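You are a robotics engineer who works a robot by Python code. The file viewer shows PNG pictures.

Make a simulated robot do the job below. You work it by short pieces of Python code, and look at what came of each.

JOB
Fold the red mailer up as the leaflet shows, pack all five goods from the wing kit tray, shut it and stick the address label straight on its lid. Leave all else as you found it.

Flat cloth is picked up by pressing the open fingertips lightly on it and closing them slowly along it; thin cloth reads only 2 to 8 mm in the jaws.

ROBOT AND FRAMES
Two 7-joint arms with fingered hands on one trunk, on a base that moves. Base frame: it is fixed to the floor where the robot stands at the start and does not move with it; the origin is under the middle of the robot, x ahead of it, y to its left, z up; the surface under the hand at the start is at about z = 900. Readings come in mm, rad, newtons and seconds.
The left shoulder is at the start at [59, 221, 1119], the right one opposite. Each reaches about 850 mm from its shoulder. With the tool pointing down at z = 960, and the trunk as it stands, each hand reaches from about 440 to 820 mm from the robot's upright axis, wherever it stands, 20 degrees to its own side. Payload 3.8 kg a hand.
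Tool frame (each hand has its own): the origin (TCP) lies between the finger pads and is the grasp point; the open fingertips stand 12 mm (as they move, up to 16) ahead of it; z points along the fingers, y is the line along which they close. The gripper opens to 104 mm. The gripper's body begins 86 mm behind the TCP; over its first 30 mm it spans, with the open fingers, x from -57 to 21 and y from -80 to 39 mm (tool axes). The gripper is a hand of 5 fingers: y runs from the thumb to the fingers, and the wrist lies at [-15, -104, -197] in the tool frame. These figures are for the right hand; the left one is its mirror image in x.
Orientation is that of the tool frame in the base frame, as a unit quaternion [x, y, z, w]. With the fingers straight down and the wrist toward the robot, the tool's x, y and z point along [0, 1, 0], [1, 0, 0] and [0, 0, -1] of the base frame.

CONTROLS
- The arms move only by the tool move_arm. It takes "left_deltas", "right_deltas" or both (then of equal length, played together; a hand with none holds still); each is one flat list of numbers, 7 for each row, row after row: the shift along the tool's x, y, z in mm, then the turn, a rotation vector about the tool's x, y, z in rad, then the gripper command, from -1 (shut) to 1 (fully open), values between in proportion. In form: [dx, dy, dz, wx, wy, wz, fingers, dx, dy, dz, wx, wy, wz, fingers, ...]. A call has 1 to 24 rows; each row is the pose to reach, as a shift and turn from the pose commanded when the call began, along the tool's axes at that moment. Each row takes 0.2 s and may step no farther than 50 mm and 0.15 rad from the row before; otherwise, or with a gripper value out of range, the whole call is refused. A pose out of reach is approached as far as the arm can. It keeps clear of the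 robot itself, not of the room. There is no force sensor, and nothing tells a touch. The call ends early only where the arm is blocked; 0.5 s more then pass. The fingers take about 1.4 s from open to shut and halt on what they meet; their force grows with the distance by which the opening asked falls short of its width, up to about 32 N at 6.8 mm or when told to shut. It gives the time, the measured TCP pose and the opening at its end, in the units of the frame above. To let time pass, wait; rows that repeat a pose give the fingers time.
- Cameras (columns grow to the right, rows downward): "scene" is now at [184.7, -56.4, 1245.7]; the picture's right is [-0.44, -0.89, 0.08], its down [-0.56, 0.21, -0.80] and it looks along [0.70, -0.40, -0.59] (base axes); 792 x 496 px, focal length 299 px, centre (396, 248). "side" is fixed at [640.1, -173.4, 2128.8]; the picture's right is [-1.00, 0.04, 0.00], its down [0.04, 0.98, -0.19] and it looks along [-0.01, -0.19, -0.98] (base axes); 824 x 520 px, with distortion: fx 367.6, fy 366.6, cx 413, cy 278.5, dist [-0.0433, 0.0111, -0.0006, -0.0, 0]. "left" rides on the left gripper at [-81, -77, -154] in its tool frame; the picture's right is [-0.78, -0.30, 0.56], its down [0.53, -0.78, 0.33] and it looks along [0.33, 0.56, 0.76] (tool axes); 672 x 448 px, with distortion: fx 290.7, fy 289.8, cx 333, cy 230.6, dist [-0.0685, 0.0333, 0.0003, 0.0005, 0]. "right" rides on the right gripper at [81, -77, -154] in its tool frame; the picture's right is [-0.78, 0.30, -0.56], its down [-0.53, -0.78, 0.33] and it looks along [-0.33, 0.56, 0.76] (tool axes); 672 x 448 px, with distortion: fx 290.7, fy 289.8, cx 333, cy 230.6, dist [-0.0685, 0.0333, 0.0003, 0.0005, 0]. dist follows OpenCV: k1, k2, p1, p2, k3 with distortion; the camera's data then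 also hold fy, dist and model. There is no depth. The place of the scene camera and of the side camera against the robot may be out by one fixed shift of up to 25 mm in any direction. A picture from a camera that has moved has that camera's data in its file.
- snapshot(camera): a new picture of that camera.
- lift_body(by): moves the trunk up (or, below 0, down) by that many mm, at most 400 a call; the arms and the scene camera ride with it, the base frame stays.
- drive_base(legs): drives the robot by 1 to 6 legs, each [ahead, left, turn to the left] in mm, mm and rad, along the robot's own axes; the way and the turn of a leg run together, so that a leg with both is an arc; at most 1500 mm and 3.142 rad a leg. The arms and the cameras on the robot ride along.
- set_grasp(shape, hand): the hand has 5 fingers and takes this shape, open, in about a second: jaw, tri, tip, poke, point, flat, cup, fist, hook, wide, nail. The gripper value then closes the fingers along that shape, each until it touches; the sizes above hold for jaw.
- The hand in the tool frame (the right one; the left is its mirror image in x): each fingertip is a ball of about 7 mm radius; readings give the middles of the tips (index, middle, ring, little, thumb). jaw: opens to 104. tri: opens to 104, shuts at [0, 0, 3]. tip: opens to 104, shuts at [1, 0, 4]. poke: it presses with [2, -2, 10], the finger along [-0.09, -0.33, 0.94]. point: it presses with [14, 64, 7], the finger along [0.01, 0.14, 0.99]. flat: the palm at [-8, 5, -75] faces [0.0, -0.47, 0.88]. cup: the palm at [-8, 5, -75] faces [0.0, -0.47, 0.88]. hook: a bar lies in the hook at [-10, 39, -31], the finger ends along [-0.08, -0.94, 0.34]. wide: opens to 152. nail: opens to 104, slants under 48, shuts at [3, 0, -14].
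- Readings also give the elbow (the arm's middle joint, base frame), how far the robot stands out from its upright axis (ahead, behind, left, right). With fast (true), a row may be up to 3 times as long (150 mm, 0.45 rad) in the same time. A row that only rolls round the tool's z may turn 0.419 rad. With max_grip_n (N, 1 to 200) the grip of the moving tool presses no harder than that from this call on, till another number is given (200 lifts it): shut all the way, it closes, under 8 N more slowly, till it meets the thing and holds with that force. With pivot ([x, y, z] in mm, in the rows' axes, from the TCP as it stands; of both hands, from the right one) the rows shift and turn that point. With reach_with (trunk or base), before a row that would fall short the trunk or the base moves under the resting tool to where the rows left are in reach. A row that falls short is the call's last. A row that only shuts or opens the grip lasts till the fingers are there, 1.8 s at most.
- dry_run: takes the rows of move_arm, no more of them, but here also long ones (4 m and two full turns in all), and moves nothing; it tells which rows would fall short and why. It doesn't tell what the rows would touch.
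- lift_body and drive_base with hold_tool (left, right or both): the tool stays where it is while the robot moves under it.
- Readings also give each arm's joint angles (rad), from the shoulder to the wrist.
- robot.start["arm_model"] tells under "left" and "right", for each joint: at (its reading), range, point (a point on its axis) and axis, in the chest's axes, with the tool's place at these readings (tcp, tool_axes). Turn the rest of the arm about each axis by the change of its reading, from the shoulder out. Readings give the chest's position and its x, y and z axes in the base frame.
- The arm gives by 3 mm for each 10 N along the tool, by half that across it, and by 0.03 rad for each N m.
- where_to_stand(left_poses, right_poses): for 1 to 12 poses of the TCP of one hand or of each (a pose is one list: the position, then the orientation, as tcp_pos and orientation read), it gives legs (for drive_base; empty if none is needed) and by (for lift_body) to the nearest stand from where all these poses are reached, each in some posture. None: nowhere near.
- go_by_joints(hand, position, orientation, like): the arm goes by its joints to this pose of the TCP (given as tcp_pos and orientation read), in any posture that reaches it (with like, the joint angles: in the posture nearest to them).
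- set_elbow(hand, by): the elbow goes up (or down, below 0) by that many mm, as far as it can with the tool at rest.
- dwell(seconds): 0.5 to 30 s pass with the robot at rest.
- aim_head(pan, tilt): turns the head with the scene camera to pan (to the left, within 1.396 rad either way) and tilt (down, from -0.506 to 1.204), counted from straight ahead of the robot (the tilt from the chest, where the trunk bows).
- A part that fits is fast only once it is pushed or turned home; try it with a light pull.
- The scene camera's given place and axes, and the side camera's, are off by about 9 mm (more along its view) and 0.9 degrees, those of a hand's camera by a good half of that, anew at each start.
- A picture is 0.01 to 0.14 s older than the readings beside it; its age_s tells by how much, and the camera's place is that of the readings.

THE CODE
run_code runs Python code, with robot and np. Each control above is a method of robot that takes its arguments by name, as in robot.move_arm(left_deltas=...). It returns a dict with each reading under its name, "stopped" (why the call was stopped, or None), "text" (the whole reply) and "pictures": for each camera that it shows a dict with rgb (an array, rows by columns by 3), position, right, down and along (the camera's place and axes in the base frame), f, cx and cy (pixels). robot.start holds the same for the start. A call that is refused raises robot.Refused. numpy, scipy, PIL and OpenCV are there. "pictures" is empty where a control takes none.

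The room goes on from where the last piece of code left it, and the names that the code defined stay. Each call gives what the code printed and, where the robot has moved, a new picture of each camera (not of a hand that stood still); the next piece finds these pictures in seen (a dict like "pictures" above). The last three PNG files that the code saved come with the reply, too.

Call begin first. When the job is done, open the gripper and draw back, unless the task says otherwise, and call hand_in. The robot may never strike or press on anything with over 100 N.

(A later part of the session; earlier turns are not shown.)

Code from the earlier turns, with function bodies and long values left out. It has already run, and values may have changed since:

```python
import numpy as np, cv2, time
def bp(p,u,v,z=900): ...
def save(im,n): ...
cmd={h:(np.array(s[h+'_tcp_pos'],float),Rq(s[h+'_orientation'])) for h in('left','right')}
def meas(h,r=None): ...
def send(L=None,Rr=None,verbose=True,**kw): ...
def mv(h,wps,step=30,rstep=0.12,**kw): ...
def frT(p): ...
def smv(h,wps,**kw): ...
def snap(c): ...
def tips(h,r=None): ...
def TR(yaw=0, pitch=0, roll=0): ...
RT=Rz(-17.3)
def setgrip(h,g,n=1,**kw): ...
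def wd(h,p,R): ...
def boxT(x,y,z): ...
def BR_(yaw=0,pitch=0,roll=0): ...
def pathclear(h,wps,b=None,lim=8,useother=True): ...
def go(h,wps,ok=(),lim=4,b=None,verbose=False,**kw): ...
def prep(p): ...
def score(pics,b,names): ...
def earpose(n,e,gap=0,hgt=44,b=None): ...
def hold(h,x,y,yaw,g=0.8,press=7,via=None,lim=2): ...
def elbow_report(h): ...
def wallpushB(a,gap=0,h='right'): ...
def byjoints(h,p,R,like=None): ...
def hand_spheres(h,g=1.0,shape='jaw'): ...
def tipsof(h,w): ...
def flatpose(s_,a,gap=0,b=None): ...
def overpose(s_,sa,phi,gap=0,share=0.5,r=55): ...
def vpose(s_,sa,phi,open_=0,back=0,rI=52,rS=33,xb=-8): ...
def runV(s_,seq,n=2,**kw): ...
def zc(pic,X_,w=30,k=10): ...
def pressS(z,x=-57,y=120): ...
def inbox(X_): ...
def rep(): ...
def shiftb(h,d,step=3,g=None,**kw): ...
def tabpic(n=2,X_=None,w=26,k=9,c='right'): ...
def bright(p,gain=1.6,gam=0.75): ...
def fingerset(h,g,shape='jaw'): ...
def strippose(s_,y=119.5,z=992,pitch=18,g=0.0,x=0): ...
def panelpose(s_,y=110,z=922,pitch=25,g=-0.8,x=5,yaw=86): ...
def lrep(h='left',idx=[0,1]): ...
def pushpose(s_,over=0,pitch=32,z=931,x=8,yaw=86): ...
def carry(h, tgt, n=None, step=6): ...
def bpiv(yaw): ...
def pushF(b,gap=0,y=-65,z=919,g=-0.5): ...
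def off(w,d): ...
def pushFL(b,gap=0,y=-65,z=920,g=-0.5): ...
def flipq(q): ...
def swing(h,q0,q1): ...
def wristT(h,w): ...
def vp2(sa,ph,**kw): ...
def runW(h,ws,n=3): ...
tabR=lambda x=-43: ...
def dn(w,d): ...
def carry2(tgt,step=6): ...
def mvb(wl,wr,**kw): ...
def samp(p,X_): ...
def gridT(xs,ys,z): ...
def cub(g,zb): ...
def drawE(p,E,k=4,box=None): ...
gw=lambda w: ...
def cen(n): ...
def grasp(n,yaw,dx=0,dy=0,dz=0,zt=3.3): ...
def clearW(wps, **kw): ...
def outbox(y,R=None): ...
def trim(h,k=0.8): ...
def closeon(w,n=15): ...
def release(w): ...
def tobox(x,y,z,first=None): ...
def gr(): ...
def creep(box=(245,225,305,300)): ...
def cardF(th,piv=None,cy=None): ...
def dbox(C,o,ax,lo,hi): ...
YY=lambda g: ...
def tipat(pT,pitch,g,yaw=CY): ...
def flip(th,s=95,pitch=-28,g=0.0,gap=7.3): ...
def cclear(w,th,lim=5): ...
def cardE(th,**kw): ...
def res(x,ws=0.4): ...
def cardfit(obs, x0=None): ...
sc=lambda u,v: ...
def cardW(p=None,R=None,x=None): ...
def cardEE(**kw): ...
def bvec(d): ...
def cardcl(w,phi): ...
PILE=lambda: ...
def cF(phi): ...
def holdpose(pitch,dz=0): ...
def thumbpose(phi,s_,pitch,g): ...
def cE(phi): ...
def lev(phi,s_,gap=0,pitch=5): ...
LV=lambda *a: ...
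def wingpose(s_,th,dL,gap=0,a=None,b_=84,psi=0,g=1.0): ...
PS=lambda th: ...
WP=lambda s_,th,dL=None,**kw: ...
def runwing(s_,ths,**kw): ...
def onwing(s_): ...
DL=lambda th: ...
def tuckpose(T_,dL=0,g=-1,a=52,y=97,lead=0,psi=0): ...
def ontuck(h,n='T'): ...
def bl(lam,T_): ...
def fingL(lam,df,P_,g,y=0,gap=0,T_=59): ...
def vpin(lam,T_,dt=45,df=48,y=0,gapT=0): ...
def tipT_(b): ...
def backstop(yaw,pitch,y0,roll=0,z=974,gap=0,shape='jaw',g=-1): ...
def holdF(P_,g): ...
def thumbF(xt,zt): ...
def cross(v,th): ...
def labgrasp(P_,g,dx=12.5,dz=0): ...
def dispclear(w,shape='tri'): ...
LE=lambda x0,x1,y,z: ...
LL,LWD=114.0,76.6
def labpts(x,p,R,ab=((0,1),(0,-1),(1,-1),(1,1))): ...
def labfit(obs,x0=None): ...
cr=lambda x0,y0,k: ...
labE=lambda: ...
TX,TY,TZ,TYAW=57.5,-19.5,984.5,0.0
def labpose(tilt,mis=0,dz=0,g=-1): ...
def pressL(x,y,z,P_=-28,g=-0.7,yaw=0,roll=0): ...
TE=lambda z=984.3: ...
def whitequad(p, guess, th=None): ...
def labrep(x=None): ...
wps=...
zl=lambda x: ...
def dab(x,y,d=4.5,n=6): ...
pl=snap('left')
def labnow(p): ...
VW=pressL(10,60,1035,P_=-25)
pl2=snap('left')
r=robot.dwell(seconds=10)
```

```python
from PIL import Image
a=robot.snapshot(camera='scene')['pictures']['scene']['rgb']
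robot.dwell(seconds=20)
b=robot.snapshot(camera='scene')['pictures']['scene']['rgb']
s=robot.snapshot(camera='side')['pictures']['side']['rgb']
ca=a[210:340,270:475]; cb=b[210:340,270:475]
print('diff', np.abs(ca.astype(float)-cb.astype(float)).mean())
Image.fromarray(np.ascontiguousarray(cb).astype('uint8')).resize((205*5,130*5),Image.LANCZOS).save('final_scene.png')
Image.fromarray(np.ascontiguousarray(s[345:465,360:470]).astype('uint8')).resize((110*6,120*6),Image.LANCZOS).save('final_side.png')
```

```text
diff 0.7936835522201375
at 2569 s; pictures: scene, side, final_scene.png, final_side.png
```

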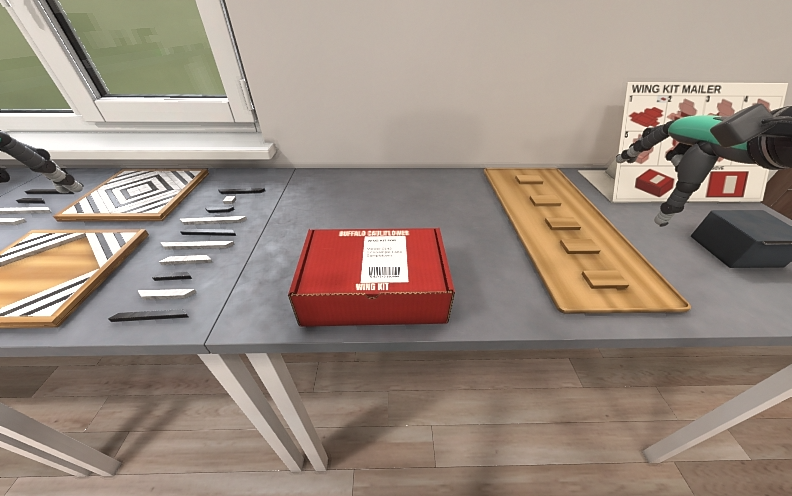

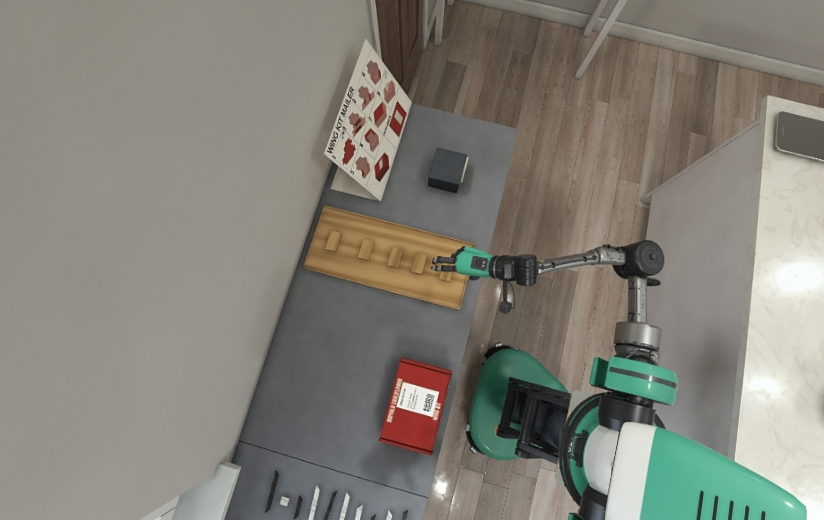

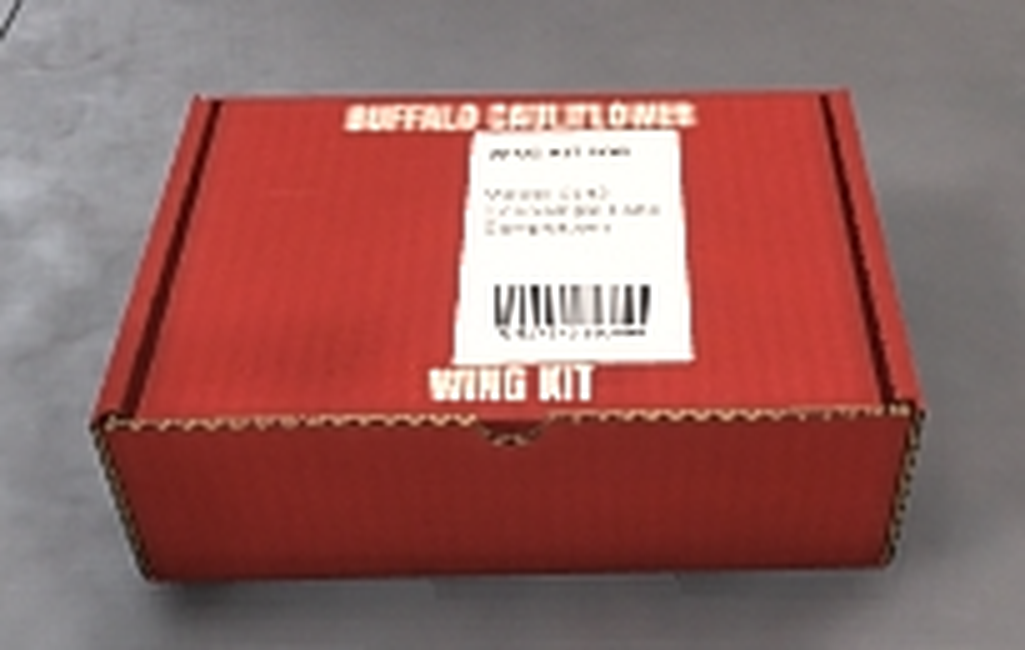

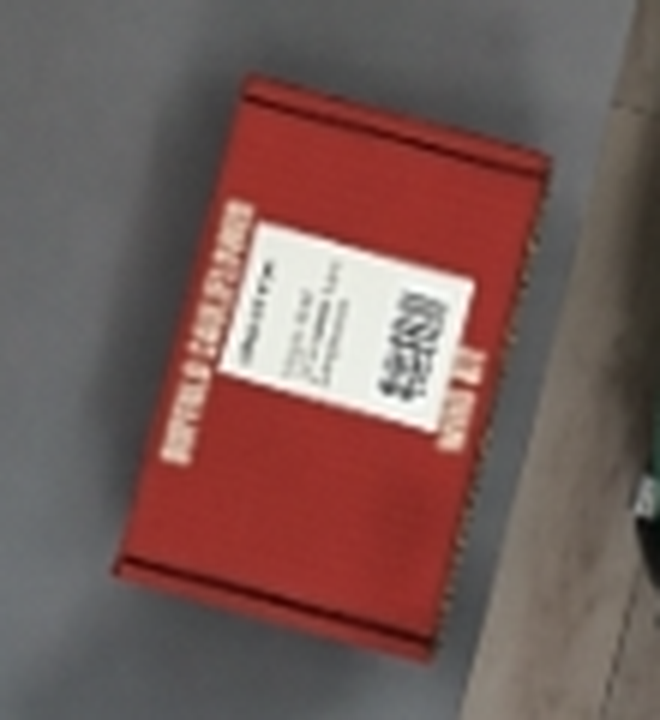

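Request:
hand_in()

```text
Handed in.
```

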